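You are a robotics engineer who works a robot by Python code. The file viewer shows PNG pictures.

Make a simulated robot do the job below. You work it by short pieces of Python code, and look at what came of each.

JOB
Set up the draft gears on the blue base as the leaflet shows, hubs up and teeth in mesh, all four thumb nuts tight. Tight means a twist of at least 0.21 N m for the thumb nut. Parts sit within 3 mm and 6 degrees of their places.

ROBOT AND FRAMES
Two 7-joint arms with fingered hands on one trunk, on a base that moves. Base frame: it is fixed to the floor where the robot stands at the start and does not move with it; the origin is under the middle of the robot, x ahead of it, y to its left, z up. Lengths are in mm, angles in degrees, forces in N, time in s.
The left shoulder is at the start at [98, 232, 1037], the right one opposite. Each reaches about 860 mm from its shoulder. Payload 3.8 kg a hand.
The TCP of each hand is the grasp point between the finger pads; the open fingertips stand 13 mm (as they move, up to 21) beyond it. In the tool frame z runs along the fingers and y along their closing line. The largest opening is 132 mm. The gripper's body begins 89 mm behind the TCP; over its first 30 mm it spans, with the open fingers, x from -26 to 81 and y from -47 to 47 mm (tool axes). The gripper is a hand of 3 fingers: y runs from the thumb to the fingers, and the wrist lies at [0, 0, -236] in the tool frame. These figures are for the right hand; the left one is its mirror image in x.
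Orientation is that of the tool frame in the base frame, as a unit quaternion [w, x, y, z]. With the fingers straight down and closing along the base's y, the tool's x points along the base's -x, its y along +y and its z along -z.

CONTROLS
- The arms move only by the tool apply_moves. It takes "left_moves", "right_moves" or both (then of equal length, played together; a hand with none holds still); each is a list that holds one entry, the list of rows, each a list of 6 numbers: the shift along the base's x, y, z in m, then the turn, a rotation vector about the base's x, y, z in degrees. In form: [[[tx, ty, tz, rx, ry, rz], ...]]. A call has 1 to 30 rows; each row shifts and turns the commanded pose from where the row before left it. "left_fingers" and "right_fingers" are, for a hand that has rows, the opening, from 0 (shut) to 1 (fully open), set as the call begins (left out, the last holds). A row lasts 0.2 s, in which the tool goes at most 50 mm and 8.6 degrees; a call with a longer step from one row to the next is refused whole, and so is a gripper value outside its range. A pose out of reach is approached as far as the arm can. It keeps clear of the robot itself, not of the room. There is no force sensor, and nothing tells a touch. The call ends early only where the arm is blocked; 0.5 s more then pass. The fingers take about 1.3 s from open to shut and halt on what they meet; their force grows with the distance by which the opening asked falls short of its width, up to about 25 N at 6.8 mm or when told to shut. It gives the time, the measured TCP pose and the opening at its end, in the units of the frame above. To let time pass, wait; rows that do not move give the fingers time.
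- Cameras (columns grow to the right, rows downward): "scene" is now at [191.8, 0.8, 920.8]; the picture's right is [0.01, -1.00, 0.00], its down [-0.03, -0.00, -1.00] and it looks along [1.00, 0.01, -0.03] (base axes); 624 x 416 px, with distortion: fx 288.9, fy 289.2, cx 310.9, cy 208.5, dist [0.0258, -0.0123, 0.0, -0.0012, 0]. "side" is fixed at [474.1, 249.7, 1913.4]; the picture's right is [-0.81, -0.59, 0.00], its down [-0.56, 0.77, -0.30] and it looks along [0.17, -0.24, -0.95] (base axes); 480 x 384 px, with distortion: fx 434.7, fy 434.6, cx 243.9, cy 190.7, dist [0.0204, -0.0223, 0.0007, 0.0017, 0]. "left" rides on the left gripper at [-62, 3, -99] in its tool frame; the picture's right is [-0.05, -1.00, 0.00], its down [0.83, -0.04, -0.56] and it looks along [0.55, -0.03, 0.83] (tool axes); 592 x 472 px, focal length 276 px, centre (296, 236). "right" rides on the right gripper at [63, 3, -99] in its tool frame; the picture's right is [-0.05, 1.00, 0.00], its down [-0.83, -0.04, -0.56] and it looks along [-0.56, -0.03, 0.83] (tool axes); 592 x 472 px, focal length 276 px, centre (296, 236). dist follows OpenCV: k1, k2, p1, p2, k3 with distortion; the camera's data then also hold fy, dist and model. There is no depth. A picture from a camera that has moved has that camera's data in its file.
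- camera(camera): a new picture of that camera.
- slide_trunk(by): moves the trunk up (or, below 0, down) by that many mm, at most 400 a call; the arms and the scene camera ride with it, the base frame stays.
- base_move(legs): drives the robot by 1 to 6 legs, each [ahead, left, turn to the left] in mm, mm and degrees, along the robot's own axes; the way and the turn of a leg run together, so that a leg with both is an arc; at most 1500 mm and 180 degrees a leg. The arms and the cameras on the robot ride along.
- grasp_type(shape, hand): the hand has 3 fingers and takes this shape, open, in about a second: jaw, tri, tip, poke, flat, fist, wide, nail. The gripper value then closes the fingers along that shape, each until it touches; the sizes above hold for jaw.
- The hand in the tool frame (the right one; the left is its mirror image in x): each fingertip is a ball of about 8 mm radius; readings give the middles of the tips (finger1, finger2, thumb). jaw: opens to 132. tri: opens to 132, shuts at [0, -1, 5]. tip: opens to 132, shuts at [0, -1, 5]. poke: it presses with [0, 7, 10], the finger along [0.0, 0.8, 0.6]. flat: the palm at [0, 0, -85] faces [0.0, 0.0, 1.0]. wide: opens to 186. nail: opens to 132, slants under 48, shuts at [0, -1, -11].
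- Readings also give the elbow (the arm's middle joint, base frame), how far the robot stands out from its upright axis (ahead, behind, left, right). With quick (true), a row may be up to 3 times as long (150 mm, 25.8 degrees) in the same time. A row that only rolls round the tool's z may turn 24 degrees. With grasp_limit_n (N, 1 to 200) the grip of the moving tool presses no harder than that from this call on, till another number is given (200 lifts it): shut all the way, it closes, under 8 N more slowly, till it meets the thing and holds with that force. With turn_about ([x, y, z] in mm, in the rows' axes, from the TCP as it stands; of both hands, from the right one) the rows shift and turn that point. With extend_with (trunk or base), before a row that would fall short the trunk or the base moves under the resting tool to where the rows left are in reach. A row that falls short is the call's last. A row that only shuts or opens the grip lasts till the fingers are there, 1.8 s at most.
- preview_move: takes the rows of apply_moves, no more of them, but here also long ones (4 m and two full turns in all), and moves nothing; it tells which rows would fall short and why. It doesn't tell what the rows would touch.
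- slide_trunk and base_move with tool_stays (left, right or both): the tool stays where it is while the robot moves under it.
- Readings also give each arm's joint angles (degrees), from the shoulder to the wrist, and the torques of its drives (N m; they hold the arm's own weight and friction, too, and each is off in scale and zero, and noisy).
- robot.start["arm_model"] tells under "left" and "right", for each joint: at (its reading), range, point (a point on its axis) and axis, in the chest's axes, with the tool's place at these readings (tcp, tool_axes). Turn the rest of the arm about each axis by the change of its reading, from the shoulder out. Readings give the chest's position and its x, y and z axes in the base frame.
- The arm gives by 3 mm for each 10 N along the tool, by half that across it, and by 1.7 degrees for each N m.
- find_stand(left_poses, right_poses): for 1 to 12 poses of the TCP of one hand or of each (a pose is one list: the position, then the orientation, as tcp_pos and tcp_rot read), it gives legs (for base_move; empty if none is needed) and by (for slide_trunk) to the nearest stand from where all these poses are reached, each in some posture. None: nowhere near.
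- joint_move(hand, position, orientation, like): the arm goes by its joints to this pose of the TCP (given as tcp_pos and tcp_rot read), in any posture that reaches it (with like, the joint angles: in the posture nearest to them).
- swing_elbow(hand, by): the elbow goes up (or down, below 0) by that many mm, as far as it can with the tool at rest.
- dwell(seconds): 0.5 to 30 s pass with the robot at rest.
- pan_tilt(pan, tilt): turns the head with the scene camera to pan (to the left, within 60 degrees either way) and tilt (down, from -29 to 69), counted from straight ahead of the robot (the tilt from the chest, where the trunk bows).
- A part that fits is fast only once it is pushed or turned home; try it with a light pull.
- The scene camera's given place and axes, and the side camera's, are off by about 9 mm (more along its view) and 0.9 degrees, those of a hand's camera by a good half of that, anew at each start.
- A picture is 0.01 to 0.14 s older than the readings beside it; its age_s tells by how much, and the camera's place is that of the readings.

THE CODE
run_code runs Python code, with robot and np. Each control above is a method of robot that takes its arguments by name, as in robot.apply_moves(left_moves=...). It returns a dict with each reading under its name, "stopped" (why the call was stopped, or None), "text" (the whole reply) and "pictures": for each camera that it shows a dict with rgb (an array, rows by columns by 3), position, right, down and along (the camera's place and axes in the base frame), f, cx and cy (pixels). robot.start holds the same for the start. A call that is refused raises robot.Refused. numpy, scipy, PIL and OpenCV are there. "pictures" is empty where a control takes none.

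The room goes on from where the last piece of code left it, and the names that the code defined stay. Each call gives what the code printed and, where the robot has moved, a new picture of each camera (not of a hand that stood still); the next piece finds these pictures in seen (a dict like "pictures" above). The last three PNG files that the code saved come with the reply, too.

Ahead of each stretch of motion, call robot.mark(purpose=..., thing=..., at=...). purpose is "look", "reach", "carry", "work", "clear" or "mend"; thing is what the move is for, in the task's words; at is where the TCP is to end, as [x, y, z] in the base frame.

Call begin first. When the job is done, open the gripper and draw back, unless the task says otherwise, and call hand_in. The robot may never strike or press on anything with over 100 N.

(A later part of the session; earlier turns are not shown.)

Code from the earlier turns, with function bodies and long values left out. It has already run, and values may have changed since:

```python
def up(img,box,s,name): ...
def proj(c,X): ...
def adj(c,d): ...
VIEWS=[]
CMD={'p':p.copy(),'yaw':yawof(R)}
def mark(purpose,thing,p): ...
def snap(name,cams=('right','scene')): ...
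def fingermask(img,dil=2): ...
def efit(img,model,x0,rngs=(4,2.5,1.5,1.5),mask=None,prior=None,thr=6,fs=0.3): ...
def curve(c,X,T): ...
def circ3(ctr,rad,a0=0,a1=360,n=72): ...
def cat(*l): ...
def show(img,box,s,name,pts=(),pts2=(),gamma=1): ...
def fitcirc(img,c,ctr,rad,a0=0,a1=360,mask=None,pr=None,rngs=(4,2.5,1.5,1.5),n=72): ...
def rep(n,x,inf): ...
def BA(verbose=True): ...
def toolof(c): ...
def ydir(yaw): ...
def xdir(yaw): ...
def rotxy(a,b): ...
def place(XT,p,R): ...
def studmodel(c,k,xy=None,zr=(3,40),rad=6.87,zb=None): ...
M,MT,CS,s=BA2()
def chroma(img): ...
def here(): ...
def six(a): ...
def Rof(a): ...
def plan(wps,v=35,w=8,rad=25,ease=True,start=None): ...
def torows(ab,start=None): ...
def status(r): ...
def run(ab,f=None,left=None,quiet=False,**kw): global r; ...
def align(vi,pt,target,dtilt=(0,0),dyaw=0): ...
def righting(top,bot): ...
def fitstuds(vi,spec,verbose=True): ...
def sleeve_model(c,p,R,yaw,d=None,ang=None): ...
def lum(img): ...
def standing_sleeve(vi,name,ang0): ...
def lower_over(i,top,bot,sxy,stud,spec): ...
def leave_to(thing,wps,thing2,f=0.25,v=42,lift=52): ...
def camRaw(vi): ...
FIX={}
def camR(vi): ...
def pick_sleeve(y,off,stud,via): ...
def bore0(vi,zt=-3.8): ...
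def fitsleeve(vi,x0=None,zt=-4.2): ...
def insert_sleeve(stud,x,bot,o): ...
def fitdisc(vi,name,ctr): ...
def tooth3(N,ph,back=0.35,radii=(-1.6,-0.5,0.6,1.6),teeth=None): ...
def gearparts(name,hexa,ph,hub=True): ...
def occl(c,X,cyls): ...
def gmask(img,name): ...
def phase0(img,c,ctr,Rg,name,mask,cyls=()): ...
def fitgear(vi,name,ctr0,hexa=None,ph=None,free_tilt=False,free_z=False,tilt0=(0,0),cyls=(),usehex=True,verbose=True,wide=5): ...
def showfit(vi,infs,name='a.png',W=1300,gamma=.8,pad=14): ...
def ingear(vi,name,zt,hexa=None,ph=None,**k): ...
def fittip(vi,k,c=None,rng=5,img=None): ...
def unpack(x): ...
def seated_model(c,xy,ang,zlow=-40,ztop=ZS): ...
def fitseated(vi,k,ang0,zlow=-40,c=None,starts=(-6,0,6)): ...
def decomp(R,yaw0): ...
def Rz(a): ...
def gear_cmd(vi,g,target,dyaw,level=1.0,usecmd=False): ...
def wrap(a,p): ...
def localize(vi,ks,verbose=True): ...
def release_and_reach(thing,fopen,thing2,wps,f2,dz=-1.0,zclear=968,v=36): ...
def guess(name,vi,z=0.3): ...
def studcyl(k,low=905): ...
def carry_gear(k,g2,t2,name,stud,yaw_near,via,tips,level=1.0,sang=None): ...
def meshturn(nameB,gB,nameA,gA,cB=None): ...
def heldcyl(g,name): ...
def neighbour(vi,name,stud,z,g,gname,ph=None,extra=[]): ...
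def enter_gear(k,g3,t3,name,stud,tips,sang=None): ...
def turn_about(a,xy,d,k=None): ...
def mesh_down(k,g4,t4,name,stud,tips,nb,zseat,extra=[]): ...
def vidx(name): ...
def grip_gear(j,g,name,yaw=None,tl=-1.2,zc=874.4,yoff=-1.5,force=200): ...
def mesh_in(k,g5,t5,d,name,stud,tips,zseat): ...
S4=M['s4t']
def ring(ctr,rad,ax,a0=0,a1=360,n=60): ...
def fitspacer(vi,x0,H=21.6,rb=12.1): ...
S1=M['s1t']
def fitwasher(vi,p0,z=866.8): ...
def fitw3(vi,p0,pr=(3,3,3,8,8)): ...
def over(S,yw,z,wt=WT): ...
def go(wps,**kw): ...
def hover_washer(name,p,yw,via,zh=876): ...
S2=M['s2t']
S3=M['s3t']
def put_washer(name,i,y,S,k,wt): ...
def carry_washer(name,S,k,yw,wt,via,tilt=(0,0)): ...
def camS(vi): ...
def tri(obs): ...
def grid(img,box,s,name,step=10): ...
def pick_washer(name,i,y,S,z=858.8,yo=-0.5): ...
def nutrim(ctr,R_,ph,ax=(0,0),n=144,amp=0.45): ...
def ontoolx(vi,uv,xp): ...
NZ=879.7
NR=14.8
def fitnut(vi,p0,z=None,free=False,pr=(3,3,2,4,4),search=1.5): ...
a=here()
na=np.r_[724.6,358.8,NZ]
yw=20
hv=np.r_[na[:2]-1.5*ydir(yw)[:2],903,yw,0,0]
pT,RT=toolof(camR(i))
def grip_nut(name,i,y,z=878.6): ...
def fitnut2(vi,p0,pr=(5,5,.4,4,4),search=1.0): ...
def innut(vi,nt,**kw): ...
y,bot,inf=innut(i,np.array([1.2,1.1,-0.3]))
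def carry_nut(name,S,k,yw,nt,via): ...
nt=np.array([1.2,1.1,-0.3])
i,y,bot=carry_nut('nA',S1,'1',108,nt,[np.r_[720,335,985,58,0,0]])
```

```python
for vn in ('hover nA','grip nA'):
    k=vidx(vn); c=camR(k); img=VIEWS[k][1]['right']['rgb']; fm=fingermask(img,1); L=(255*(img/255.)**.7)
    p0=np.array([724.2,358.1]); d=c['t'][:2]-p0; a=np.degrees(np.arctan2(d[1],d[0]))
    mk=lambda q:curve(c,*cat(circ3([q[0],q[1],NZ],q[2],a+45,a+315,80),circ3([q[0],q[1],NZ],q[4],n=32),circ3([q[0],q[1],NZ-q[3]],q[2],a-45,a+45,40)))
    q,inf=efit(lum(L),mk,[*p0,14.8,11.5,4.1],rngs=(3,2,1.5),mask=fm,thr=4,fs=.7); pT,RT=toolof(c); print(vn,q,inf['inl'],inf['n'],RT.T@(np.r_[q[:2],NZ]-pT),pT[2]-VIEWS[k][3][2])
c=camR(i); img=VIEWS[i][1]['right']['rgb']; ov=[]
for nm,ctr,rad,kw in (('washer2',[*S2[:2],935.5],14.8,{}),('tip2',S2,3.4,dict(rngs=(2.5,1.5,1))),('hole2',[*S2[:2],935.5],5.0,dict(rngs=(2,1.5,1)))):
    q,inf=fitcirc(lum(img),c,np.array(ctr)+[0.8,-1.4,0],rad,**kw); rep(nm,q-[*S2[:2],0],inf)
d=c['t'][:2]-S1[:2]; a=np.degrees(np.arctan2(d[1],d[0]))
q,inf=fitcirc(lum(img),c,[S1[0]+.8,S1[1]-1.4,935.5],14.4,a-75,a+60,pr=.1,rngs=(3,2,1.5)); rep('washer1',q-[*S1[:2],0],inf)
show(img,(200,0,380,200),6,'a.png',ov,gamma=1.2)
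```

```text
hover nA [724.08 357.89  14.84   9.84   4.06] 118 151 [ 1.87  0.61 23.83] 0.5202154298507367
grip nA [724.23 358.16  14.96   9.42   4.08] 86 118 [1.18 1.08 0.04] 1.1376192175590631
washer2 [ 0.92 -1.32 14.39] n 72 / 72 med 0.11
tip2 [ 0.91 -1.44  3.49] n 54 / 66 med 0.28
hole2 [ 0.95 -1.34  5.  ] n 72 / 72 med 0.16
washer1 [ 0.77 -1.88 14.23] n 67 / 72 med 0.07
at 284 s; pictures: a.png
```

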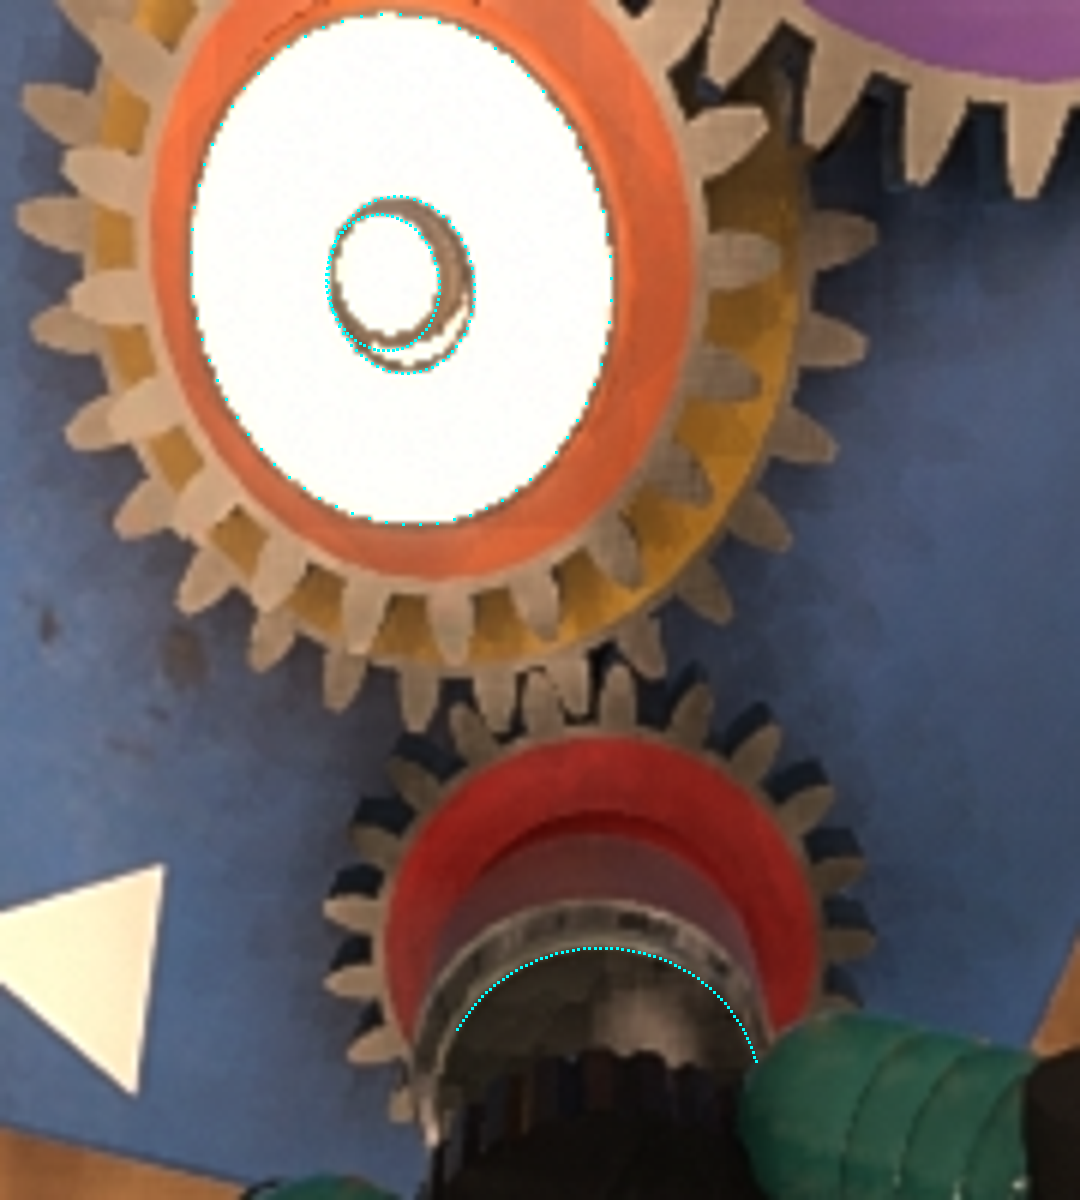

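```python
KH=9.8; NR=14.85
def fitnut2(vi,p0,pr=(5,5,.3,3,3),search=1.0):
    c=camR(vi); img=VIEWS[vi][1]['right']['rgb']; fm=fingermask(img,1); best=None; L=(255*(img/255.)**.7)
    d=c['t'][:2]-np.array(p0[:2]); a=np.degrees(np.arctan2(d[1],d[0]))
    def parts(y):
        dn=-rotxy(y[3],y[4])[:,2]
        return cat(ring(y[:3],NR,y[3:5],a+45,a+315,80),ring(y[:3],4.07,y[3:5],n=32),ring(y[:3]+KH*dn,NR,y[3:5],a-45,a+45,40))
    for dx in (-search,0,search):
        for dy in (-search,0,search):
            y,inf=efit(lum(L),lambda y:curve(c,*parts(y)),[p0[0]+dx,p0[1]+dy,p0[2],0,0],rngs=(3,2,1.5),mask=fm,prior=pr,thr=4,fs=.7)
            if best is None or inf['inl']-inf['med']>best[1]['inl']-best[1]['med']: best=(y,inf)
    y,inf=best; return y,y[:3]-16.8*rotxy(y[3],y[4])[:,2],inf
nt=np.array([1.2,1.1,0.0])
innut(vidx('grip nA'),nt); y,bot,inf=innut(i,nt)
pT,RT=toolof(camR(i)); bot=pT+RT@np.array([0.9,1.0,16.9]); print(bot)
b=align(i,bot,[S1[0]+0.65,S1[1]-1.4,949.6]); e=b.copy(); e[2]-=3.8
print(here(),b)
run([b,b+[0,0,-1.4,0,0,0],b+[0,0,-2.7,0,0,0],e])
i=snap('nA on tip')
c=camR(i); img=VIEWS[i][1]['right']['rgb']; ov=[]
for nm,ctr,rad,kw in (('washer2',[*S2[:2],935.5],14.4,{}),('tip2',S2,3.4,dict(rngs=(2.5,1.5,1))),('hole2',[*S2[:2],935.5],5.0,dict(rngs=(2,1.5,1)))):
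    q,inf=fitcirc(lum(img),c,np.array(ctr)+[0.8,-1.4,0],rad,**kw); rep(nm,q-[*S2[:2],0],inf)
y,bot,inf=innut(i,nt)
show(img,(230,130,380,280),7.5,'a.png',[inf['p']],gamma=.7)
up(VIEWS[i][1]['scene']['rgb'],(325,65,425,150),11,'b.png')
```

```text
nut [724.09 358.13 879.98   0.21  -0.48] bottom [724.23 358.19 863.18] 88 118 in tool [ 1.32  1.1  -0.24] [ 1.13  1.11 16.56]
nut [697.84 222.82 968.65  -0.32  -0.77] bottom [698.06 222.73 951.85] 88 114 in tool [1.04 1.24 0.14] [ 1.17  1.07 16.93]
[698.05 223.   951.88]
[698. 225. 968. 108.   0.   0.] [698.41 224.98 965.72 108.     0.     0.  ]
t 284.8 stopped None | cmd [698.41 224.98 961.92 108.     0.     0.  ] | err [ 1.46 -0.89  0.68] rot err [0.   0.   0.24] | w 22.2 [[11.7, 19.4, 5.6], [-12.2, 18.2, 4.9], [0.0, -20.6, 4.2]] 
  q [96.2, 64.3, -68.2, 82.5, 94.0, -92.9, -158.1] tq [16.39, 5.49, 7.62, 0.05, 0.11, -0.04, -0.11] chest z 1146.4
washer2 [ 1.64  0.09 14.58] n 72 / 72 med 0.13
tip2 [ 0.65 -0.98  3.93] n 52 / 67 med 0.26
hole2 [ 1.53 -0.31  4.69] n 59 / 68 med 0.18
nut [698.49 223.13 962.55  -0.18  -1.31] bottom [698.87 223.08 945.76] 83 107 in tool [ 1.23  1.2  -0.05] [ 1.38  0.87 16.75]
at 285 s; pictures: scene, right, side, a.png, b.png
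```

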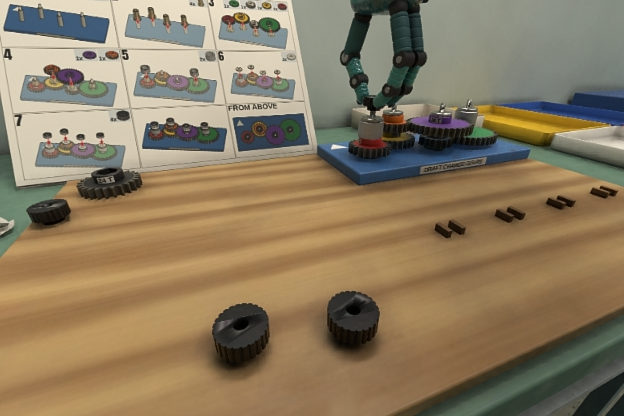

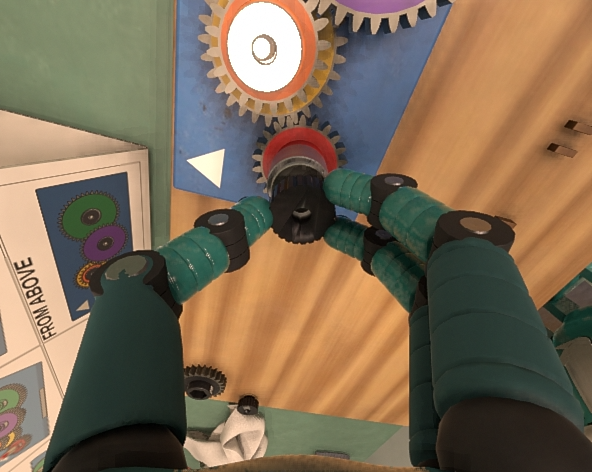

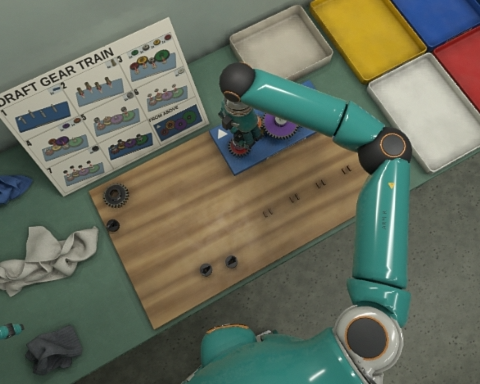

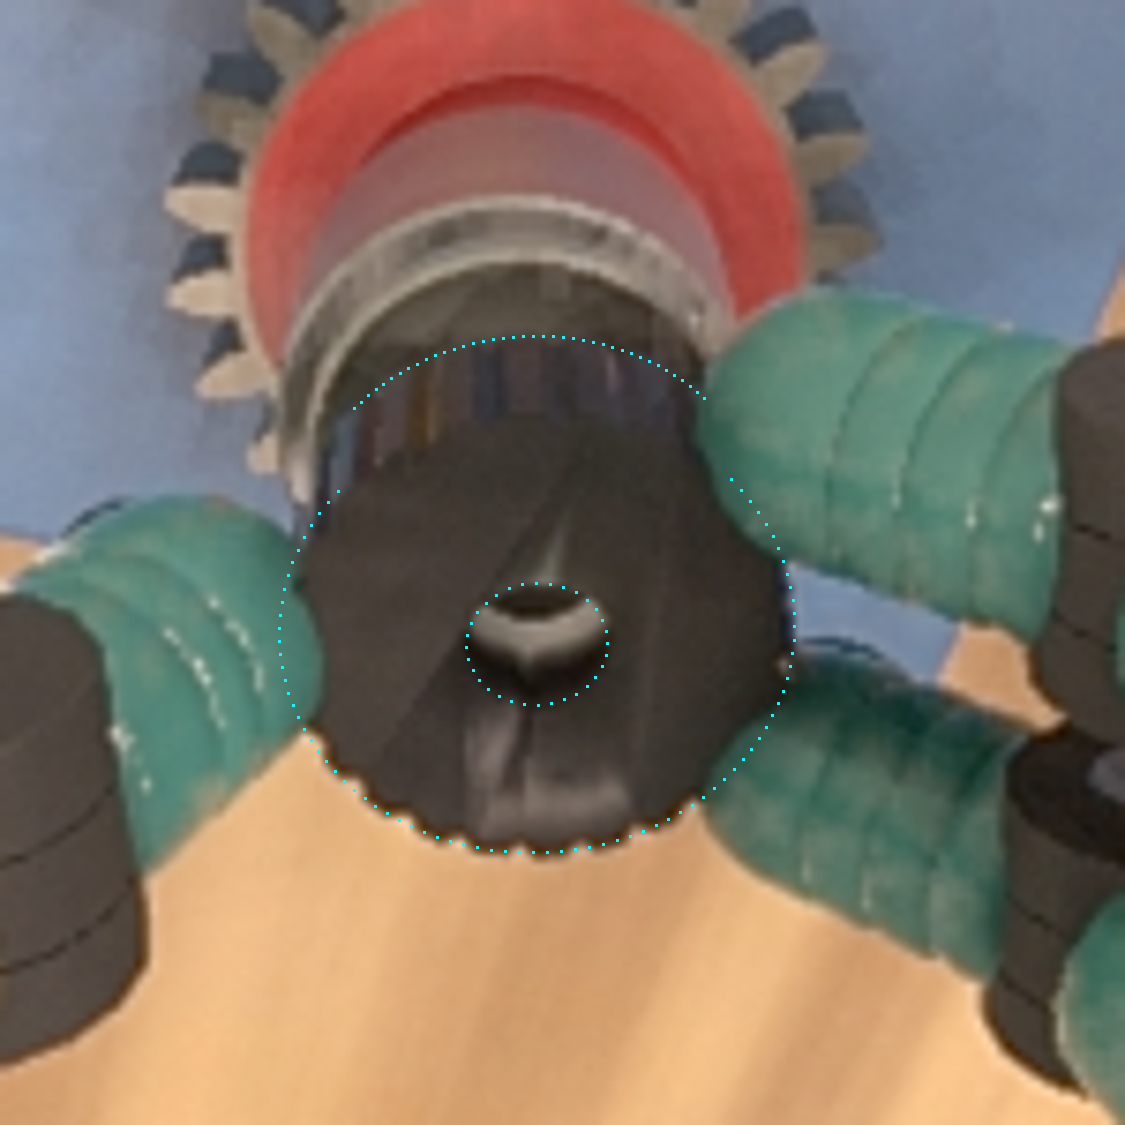

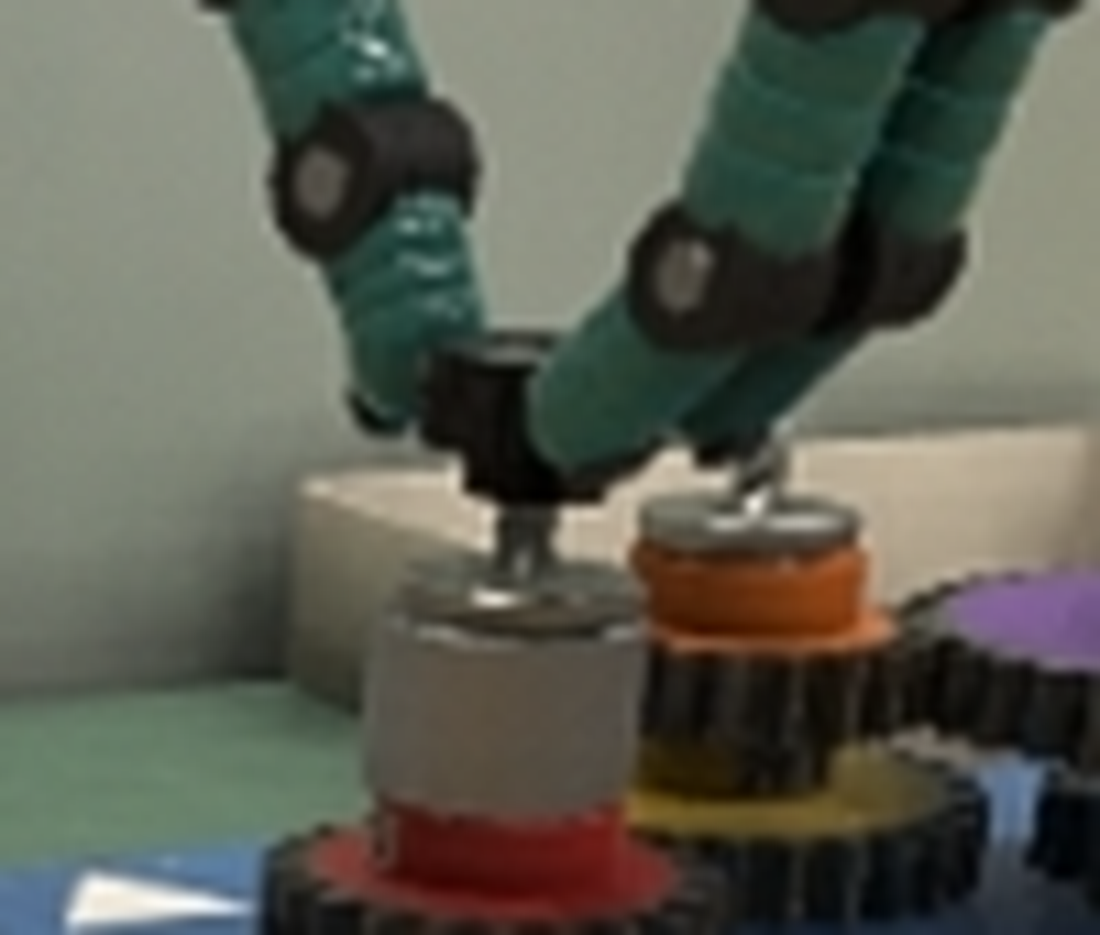

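```python
SS={'1':S1,'2':S2,'3':S3,'4':S4}
# map of fixed circles from well localised views
FE={'red':[S1,899.6,22.6],'yellow':[S2,899.6,30],'orange':[S2,921.2,20],'purple':[S3,921.2,40],'green':[S4,899.6,45]}
def cyls(nuts=()):
    out=[(S[:2],17.2,899,931) for S in (S1,S4)]+[(S[:2],16.2,921,931) for S in (S2,S3)]+[(S[:2],15.2,931,935.4) for S in SS.values()]+[(S[:2],4.6,935,948.4) for S in SS.values()]
    out+=[(S2[:2],27.8,911,921.1),(S3[:2],47.8,911,921.1),(S2[:2],16.2,899,911),(S3[:2],16.2,899,911)]
    for xy,zt in nuts: out+=[(xy,15.6,zt-10,zt),(xy,9.5,zt-17,zt-10)]
    return out
for nm in FE:
    for vn in ('released wC','wC entering','released wD','released wB','wB entering','released spB','wD over s2'):
        k=vidx(vn); c=camR(k); img=VIEWS[k][1]['right']['rgb']; S,z,rad=FE[nm]
        if k not in FIX: continue
        X,T=circ3([0,0,z],1,n=120); P=np.c_[S[:2]+rad*X[:,:2],X[:,2]]; keep=~occl(c,P,cyls()); uv=proj(c,P); keep&=(uv[:,0]>5)&(uv[:,0]<587)&(uv[:,1]>5)&(uv[:,1]<460)
        fm=gmask(img,'') ; keep&=~fm[np.clip(uv[:,1].astype(int),0,471),np.clip(uv[:,0].astype(int),0,591)]
        if keep.sum()<45: continue
        q,inf=efit(img,lambda q:curve(c,np.c_[q[:2]+q[2]*X[keep,:2],X[keep,2]],T[keep]),[*S[:2],rad],rngs=(3,2,1.2))
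        print(nm,vn,q-[*S[:2],0],inf['inl'],inf['n'])
```

```text
red released wC [ 0.17 -0.55 23.03] 74 75
red wC entering [ 0.33 -0.4  23.05] 67 67
red released wD [ 0.07 -0.4  23.02] 48 48
red wD over s2 [ 0.21 -0.4  23.  ] 56 56
yellow released wD [-0.15 -0.21 30.54] 53 53
yellow wD over s2 [-0.   -0.19 30.55] 56 56
orange released wC [ 0.4  -0.89 20.79] 77 79
orange wC entering [ 0.46 -0.73 20.79] 58 60
orange released wD [ 0.22 -0.41 20.68] 79 79
orange released wB [ 0.55 -0.03 20.7 ] 80 80
orange wB entering [ 0.44 -0.09 20.63] 82 82
orange wD over s2 [ 0.3  -0.35 20.7 ] 60 61
purple released wC [-0.46 -1.08 41.22] 60 93
purple wC entering [-0.27 -0.03 41.67] 73 102
purple released wD [-0.03 -0.41 40.55] 48 62
purple released wB [ 0.16 -0.01 40.71] 74 84
purple wB entering [ 0.12  0.   40.63] 74 80
purple wD over s2 [ 0.15 -0.22 40.64] 59 82
green released wC [-0.37 -0.7  46.31] 31 45
green wC entering [-0.27  0.59 46.52] 37 48
green released wD [ 0.21 -0.3  45.42] 39 47
green released wB [ 0.38 -0.03 45.52] 43 51
green wB entering [ 0.26 -0.14 45.53] 32 41
green wD over s2 [ 0.71  0.71 46.  ] 41 51
at 285 s; pictures: none, as the robot has not moved
```

```python
FE={'red':[S1[:2]+[.2,-.4],899.6,23.02],'yellow':[S2[:2]+[-.1,-.2],899.6,30.55],'orange':[S2[:2]+[.35,-.3],921.2,20.7],'purple':[S3[:2]+[.15,-.05],921.2,40.6],'green':[S4[:2]+[.3,-.1],899.6,45.5]}
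NUTS={}
def loc2(vi,nuts=None,verbose=True,name=None):
    FIX.pop(vi,None); c=camR(vi); img=VIEWS[vi][1]['right']['rgb']; fm=gmask(img,'')
    nuts=list(NUTS.values()) if nuts is None else nuts
    L=[circ3([*xy,z],rad,n=int(rad*4)) for xy,z,rad in FE.values()]
    for a_,b_ in (('t1','t2'),('t2','t3'),('t3','t1')):
        t=np.linspace(.15,.85,14)[:,None]; L.append((M[a_]*(1-t)+M[b_]*t,np.tile((M[b_]-M[a_])/np.linalg.norm(M[b_]-M[a_]),(14,1))))
    X,T=cat(*L); keep=~occl(c,X,cyls(nuts)); uv=proj(c,X); keep&=(uv[:,0]>5)&(uv[:,0]<587)&(uv[:,1]>5)&(uv[:,1]<455)
    keep&=~fm[np.clip(uv[:,1].astype(int),0,471),np.clip(uv[:,0].astype(int),0,591)]
    X,T=X[keep],T[keep]; best=None
    pT=toolof(c)[0]; d0=np.r_[(VIEWS[vi][3]-pT)[:2],0,0,0,0]
    for st in (np.zeros(6),d0):
        d,inf=efit(img,lambda d:curve(adj(c,d+st),X,T),np.zeros(6),rngs=(4,2.5,1.5,1.2),prior=[1.5,1.5,1,.08,.08,.15],thr=6)
        if best is None or inf['inl']>best[1]['inl']: best=(d+st,inf)
    d,inf=best; FIX[vi]=adj(c,d)
    if verbose: print('  loc',d,inf['inl'],inf['n'],'true-cmd',toolof(FIX[vi])[0]-VIEWS[vi][3])
    if name: show(img,(0,0,592,472),2,name,[inf['p']])
    return inf
for vn in ('released wC','released wB','released wD'):
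    k=vidx(vn); old=FIX[k]; print(vn,toolof(old)[0]-VIEWS[k][3]); loc2(k); FIX[k]=old
for vn in ('nA over s1','nA on tip'):
    k=vidx(vn); loc2(k,[(S1[:2],VIEWS[k][3][2]+.5)],name='a.png'); y,bot,inf=innut(k,nt); print(bot[:2]-S1[:2])
```

```text
released wC [ 1.16 -0.94  0.66]
  loc [ 0.3  -2.3   0.33  0.22 -0.1  -0.06] 317 370 true-cmd [ 1.2  -0.76  0.6 ]
released wB [ 0.21  0.77 -0.12]
  loc [ 1.17 -1.33 -0.94 -0.03  0.14 -0.01] 258 286 true-cmd [ 0.22  0.56 -0.31]
released wD [ 0.7  -0.75  1.12]
  loc [ 0.52 -1.07  1.01  0.06 -0.02 -0.22] 284 337 true-cmd [ 0.82 -0.65  1.24]
  loc [-1.29  1.64  1.69  0.04 -0.22 -0.06] 191 202 true-cmd [-0.13  0.93  2.44]
nut [697.02 224.55 970.3   -0.23  -1.04] bottom [697.32 224.48 953.5 ] 87 113 in tool [1.04 1.24 0.15] [ 1.16  1.06 16.94]
[-0.48  0.1 ]
  loc [-1.34  0.45  0.24 -0.04 -0.03 -0.2 ] 183 198 true-cmd [-0.24  0.14  0.78]
nut [697.41 223.58 962.75  -0.24  -1.36] bottom [697.81 223.52 945.95] 83 107 in tool [ 1.23  1.2  -0.04] [ 1.38  0.86 16.75]
[ 0.01 -0.87]
at 285 s; pictures: a.png
```

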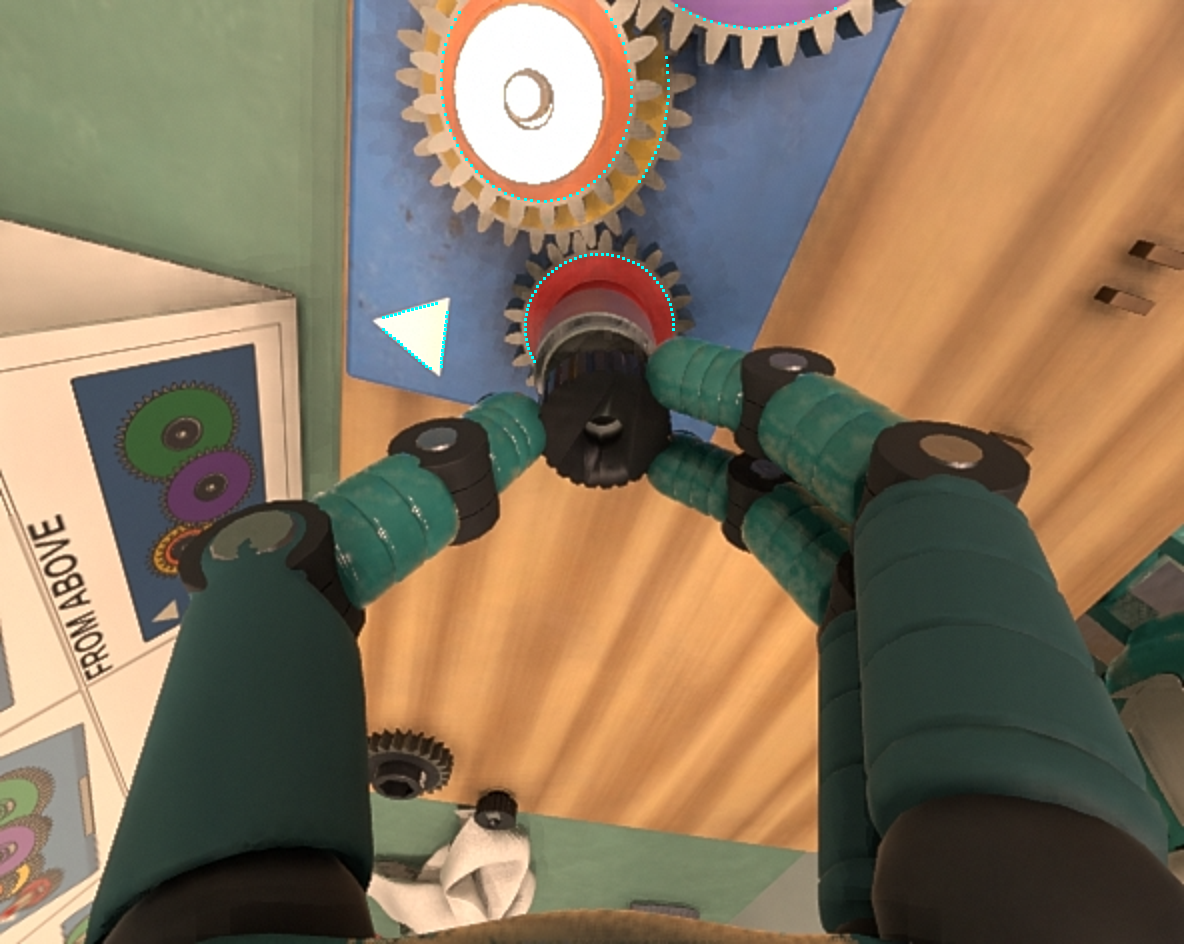

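```python
def diffview(i,j,name,box=(230,130,380,280),s=7):
    A=VIEWS[i][1]['right']['rgb'].astype(float).mean(2); B=VIEWS[j][1]['right']['rgb'].astype(float).mean(2)
    im=np.dstack([A,B,B]).astype('u1'); show(im,box,s,name,gamma=.6)
i0=i
a=here(); run([a+[0,0.3,-1.2,0,0,0],a+[0,0.4,-2.4,0,0,0]])
i=snap('nA deeper'); loc2(i,[(S1[:2],CMD['p'][2]+.5)]); y,bot,inf=innut(i,nt)
diffview(i0,i,'a.png'); up(VIEWS[i][1]['scene']['rgb'],(325,65,425,150),11,'b.png')
```

```text
t 285.7 stopped None | cmd [698.41 225.38 959.52 108.     0.     0.  ] | err [0.51 0.25 0.78] rot err [-0.05 -0.11  0.24] | w 22.4 [[11.7, 19.4, 5.6], [-12.2, 18.2, 4.9], [0.0, -20.6, 4.2]] 
  q [96.1, 64.1, -68.2, 82.6, 93.9, -92.8, -157.8] tq [15.6, 5.43, 7.4, 0.13, 0.32, 0.01, -0.17] chest z 1146.4
  loc [-1.03  0.5   1.16  0.06 -0.12 -0.05] 181 193 true-cmd [-0.4   1.03  1.61]
nut [697.23 224.96 960.96  -0.43  -0.82] bottom [697.47 224.83 944.16] 69 104 in tool [1.14 1.18 0.17] [ 1.29  1.03 16.97]
at 286 s; pictures: scene, side, a.png, b.png
```

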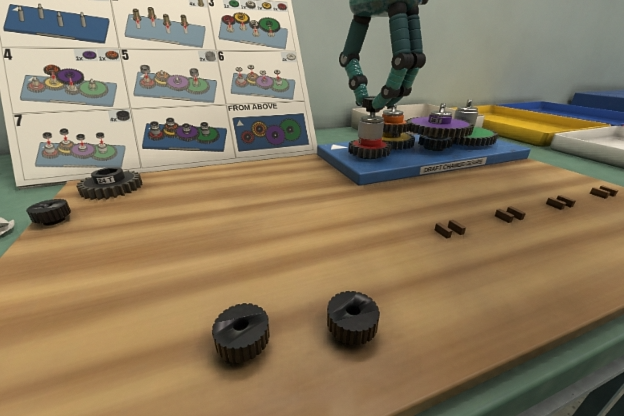

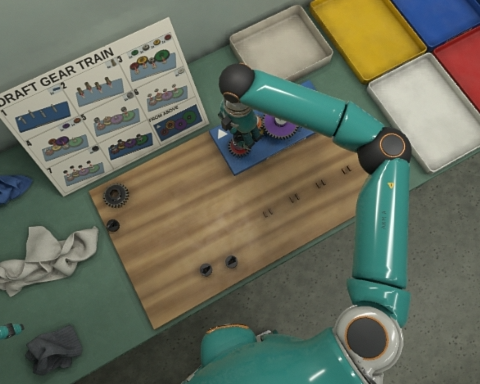

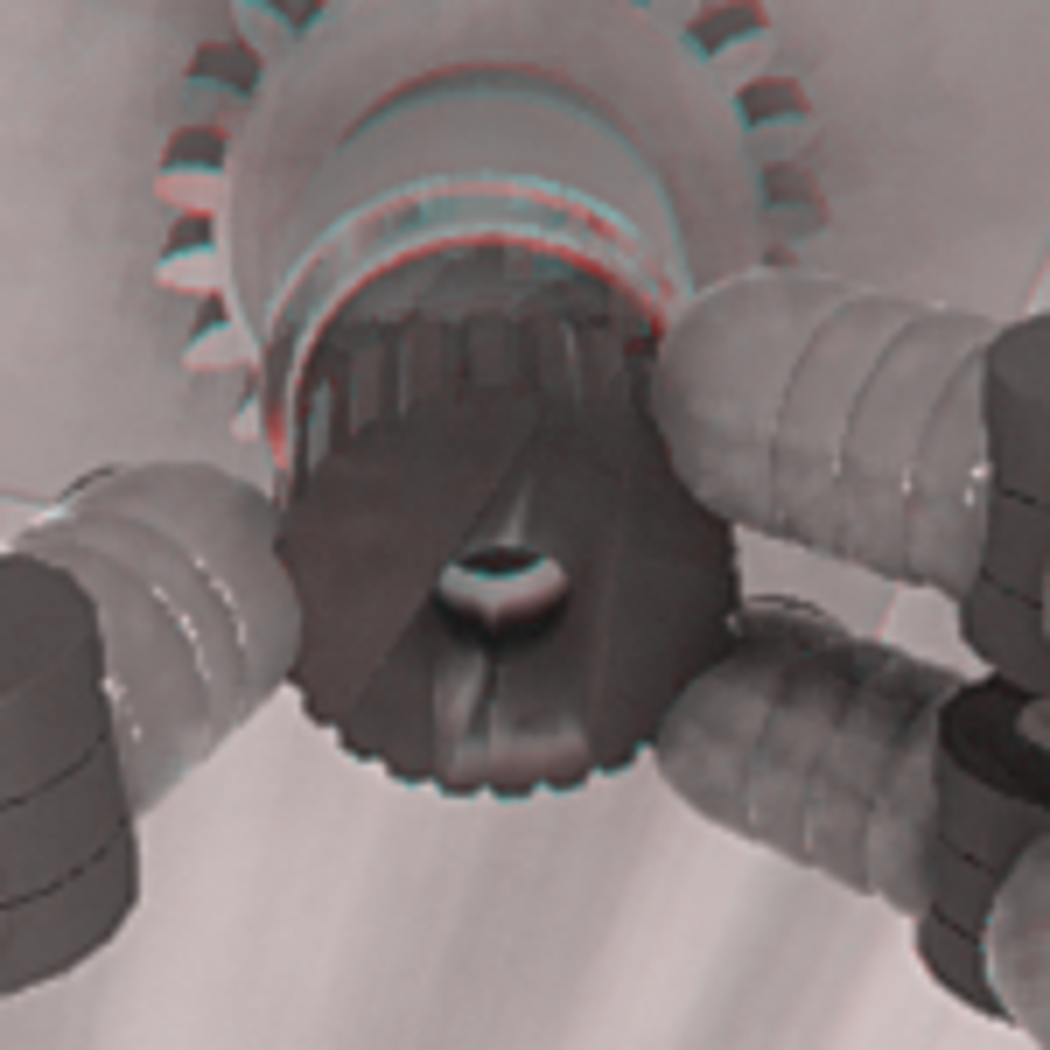

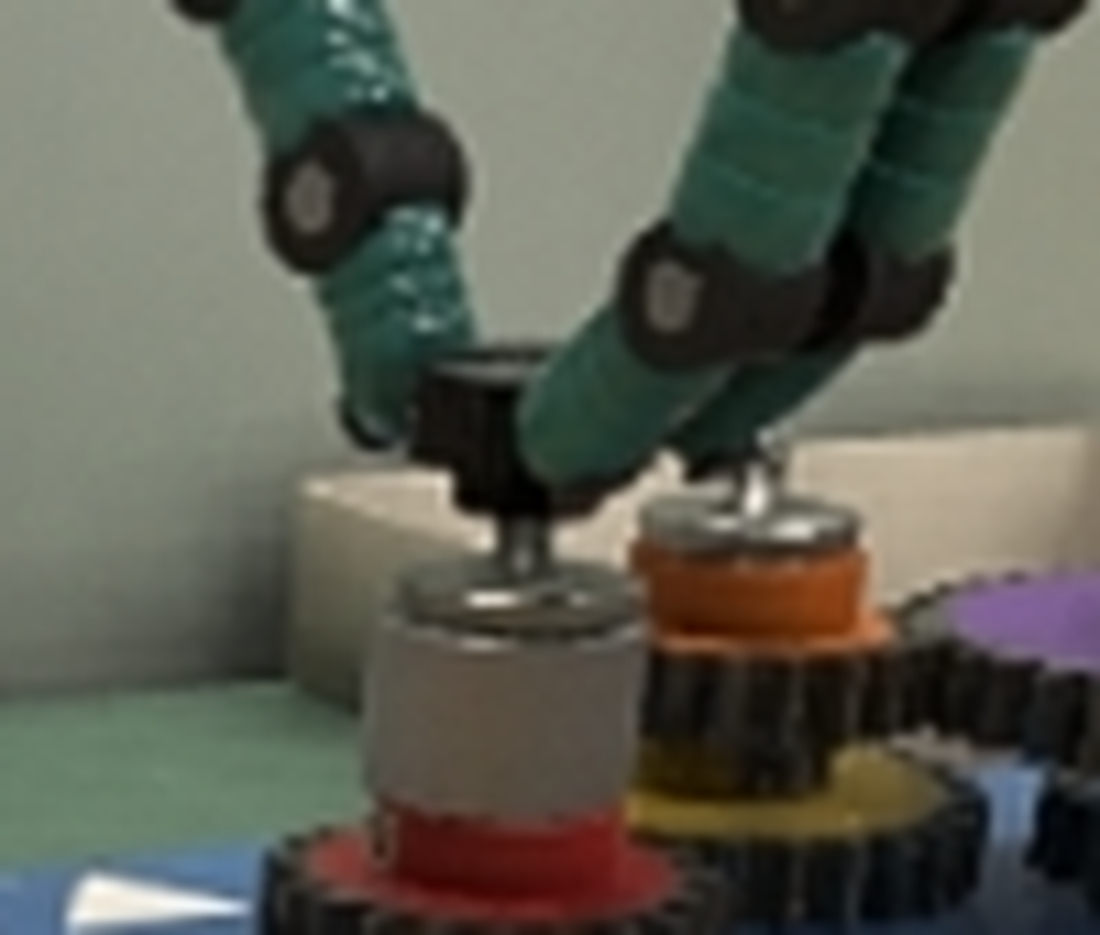

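```python
i0=i
a=here(); run([a+[0.2,-0.3,-1.3,0,0,0],a+[0.3,-0.4,-2.6,0,0,0]])
i=snap('nA deeper2'); loc2(i,[(S1[:2],CMD['p'][2]+.5)]); y,bot,inf=innut(i,nt)
diffview(i0,i,'a.png'); up(VIEWS[i][1]['scene']['rgb'],(325,65,425,150),11,'b.png')
```

```text
t 286.5 stopped None | cmd [698.71 224.98 956.92 108.     0.     0.  ] | err [ 0.05 -0.19  1.78] rot err [0.   0.   0.24] | w 22.5 [[11.7, 19.4, 5.6], [-12.2, 18.2, 4.9], [0.0, -20.6, 4.2]] 
  q [95.8, 64.0, -68.3, 82.4, 93.7, -92.6, -158.0] tq [15.27, 5.68, 7.31, 0.18, 0.17, 0.14, -0.17] chest z 1146.4
  loc [-1.06  0.82  0.86  0.03 -0.13  0.01] 178 191 true-cmd [-0.06  0.82  1.54]
nut [698.07 223.74 958.44   2.2    0.13] bottom [698.03 224.38 941.65] 79 108 in tool [1.78 1.2  0.01] [ 1.14  1.06 16.8 ]
at 287 s; pictures: scene, side, a.png, b.png
```

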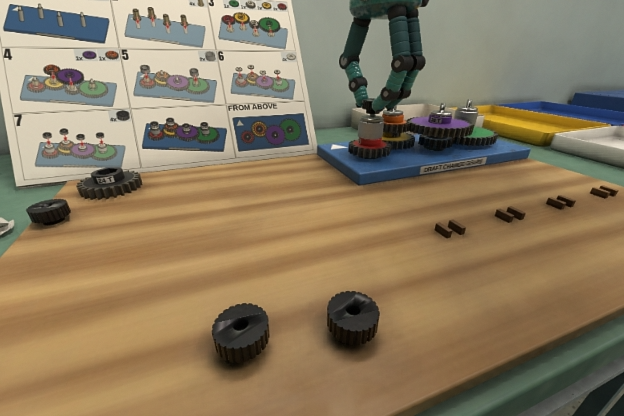

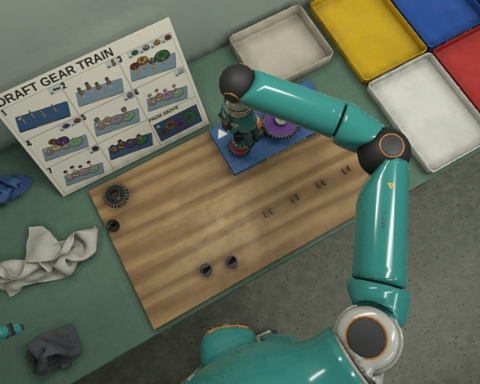

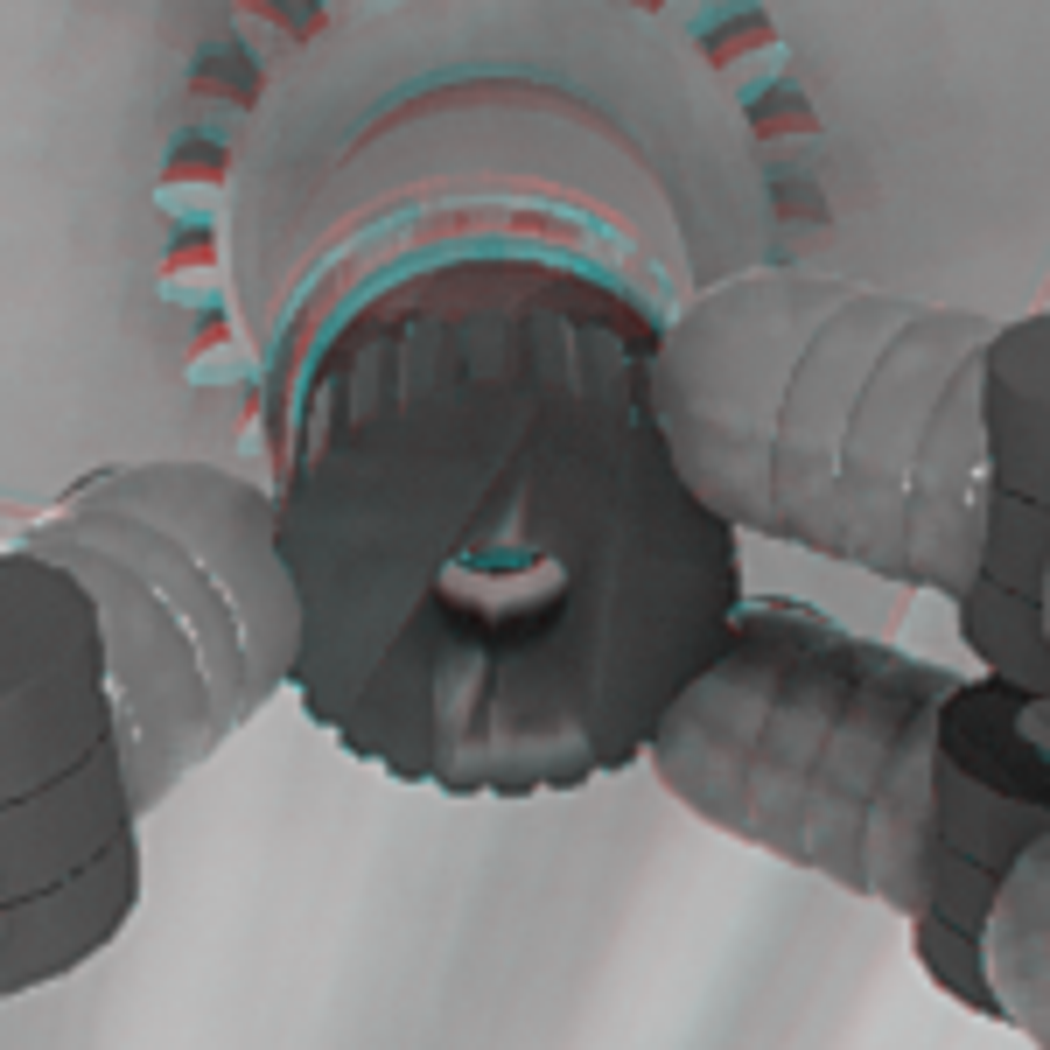

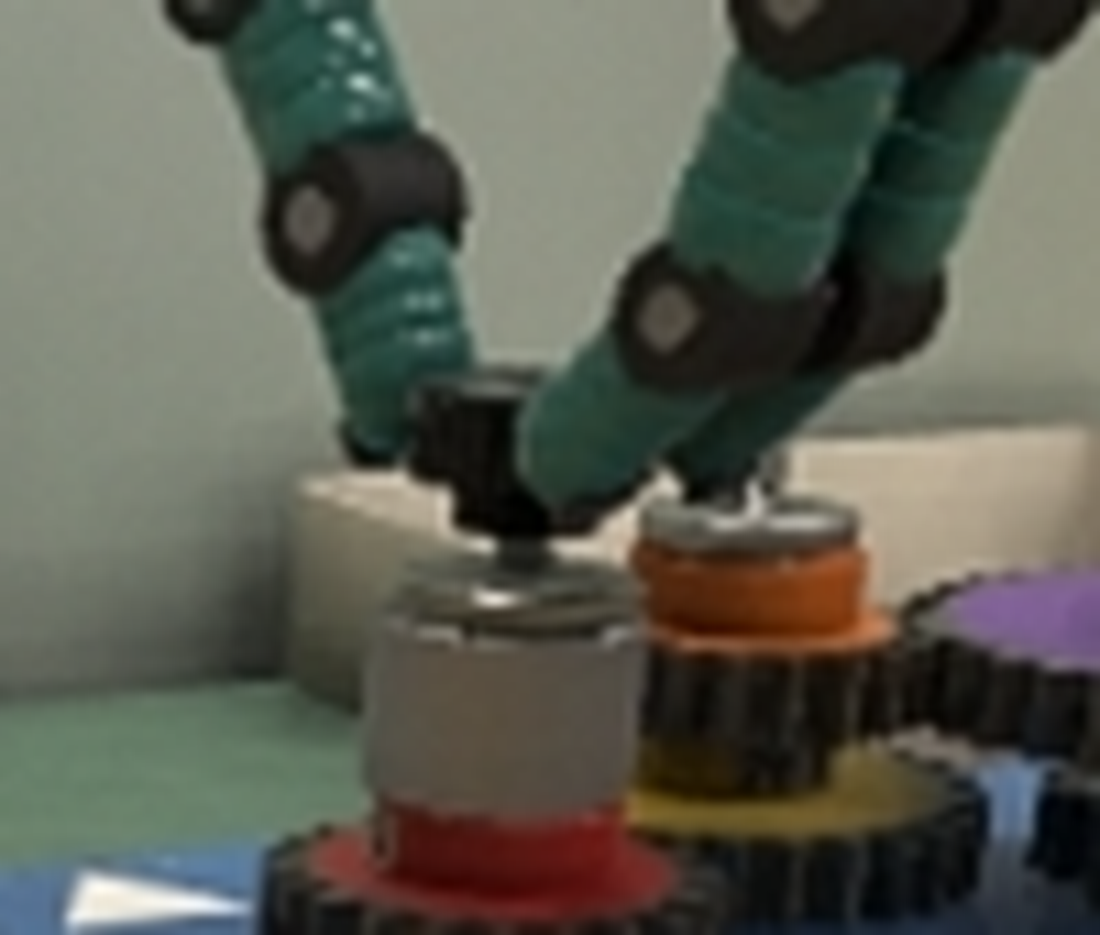

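```python
i0=i
a=here(); run([a+[0,-0.2,-1.3,0,0,0],a+[0,-0.3,-2.6,0,0,0]])
i=snap('nA deeper3'); loc2(i,[(S1[:2],CMD['p'][2]+.5)]); y,bot,inf=innut(i,nt)
diffview(i0,i,'a.png'); up(VIEWS[i][1]['scene']['rgb'],(325,65,425,150),11,'b.png')
```

```text
t 287.1 stopped None | cmd [698.71 224.68 954.32 108.     0.     0.  ] | err [1.33 1.15 3.68] rot err [-0.05 -0.11  0.24] | w 22.9 [[12.2, 18.1, 4.1], [-12.2, 18.2, 4.9], [0.0, -20.6, 4.2]] 
  q [95.7, 64.0, -68.2, 82.4, 93.7, -92.5, -158.1] tq [13.55, 4.92, 6.42, 0.44, 0.07, 0.2, -0.12] chest z 1146.5
  loc [-1.59 -0.69  1.78  0.04 -0.02 -0.07] 165 182 true-cmd [-0.06  1.09  3.57]
nut [698.15 223.94 958.22   2.2    1.22] bottom [697.8  224.58 941.44] 79 107 in tool [ 1.59  1.04 -0.33] [ 0.84  1.2  16.45]
at 287 s; pictures: scene, side, a.png, b.png
```

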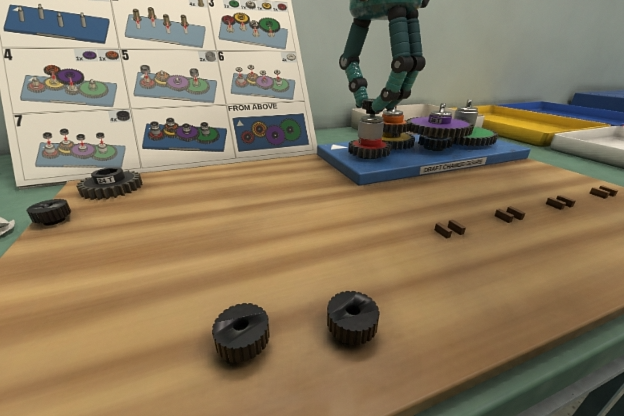

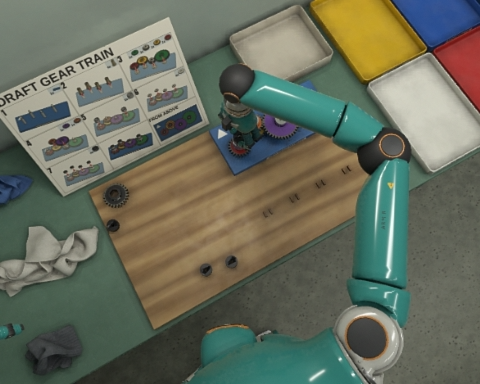

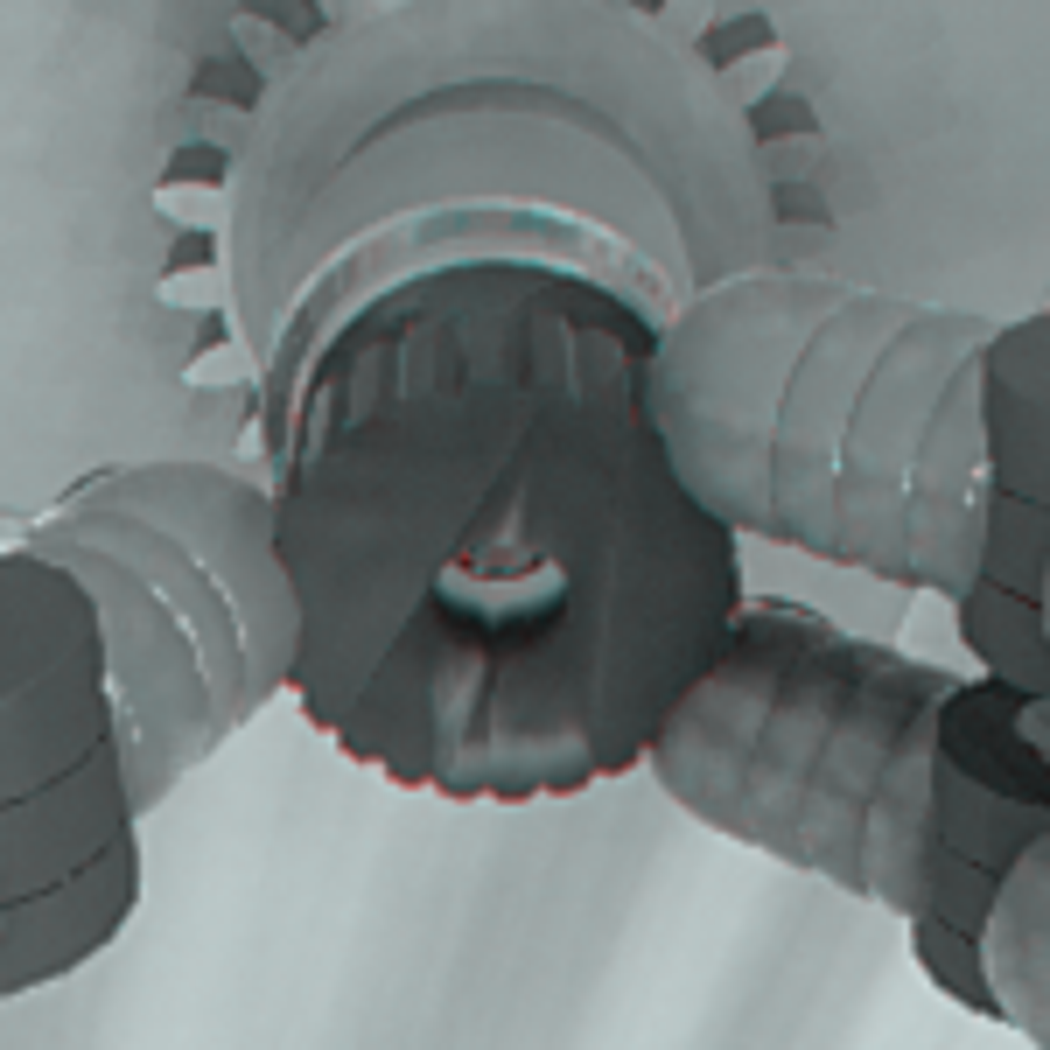

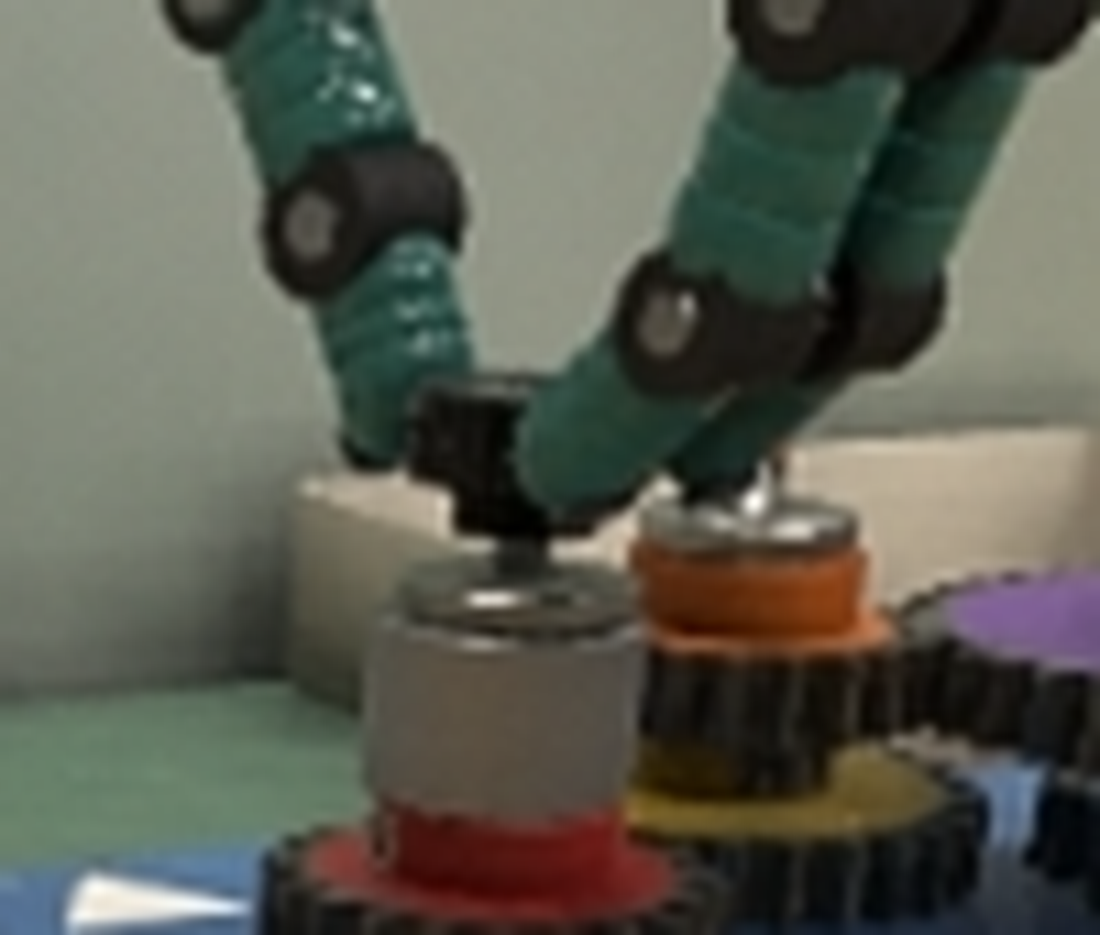

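```python
def profile(total,vmax=23.5,up=(7,14,20),down=(16,7)):
    s=np.sign(total); T=abs(total); ramp=sum(up)+sum(down)
    if T<=ramp+1:
        n=max(2,int(np.ceil(T/12))); return s*np.full(n,T/n)
    n=int(np.ceil((T-ramp)/vmax)); w=np.r_[up,np.full(n,vmax),down]; return s*w*T/w.sum()
def helix(A,ct,y0,steps,z0,z1,ct1=None):
    ys=y0+np.cumsum(steps); u=(ys-y0)/(ys[-1]-y0); out=[]
    for yy,t in zip(ys,u):
        cc=ct if ct1 is None else ct*(1-t)+ct1*t
        out.append(np.r_[A-cc[0]*xdir(yy)[:2]-cc[1]*ydir(yy)[:2],z0+(z1-z0)*t,yy,0,0])
    return np.array(out)
ct=np.array([1.2,1.1]); a=here(); AX=a[:2]+ct[0]*xdir(a[3])[:2]+ct[1]*ydir(a[3])[:2]; print(AX,S1)
ab=helix(AX,ct,a[3],profile(-322,up=(5,8,12,16,20)),a[2],a[2])
pv=robot.preview_move(right_moves=[torows(ab)]); assert 'every row is in reach' in pv['text'],pv['text']
mark('work','thumb nut',ab[-1])
try: run(ab)
except robot.Refused as ex:
    print('refused',ex)
```

```text
[698.03 223.19] [697.8  224.38 948.41]
t 291.0 stopped None | cmd [ 697.65  224.78  954.32 -214.      0.      0.  ] | err [1.89 0.93 2.08] rot err [ 0.1  -0.24  0.12] | w 23.2 [[12.2, 18.1, 4.1], [-12.2, 18.2, 4.9], [0.0, -20.6, 4.2]] 
  q [98.6, 64.7, -74.5, 82.6, 96.6, -88.7, 163.8] tq [13.55, 4.95, 6.52, -0.02, 0.25, -0.12, -0.07] chest z 1148.2
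at 291 s; pictures: scene, right, side
```

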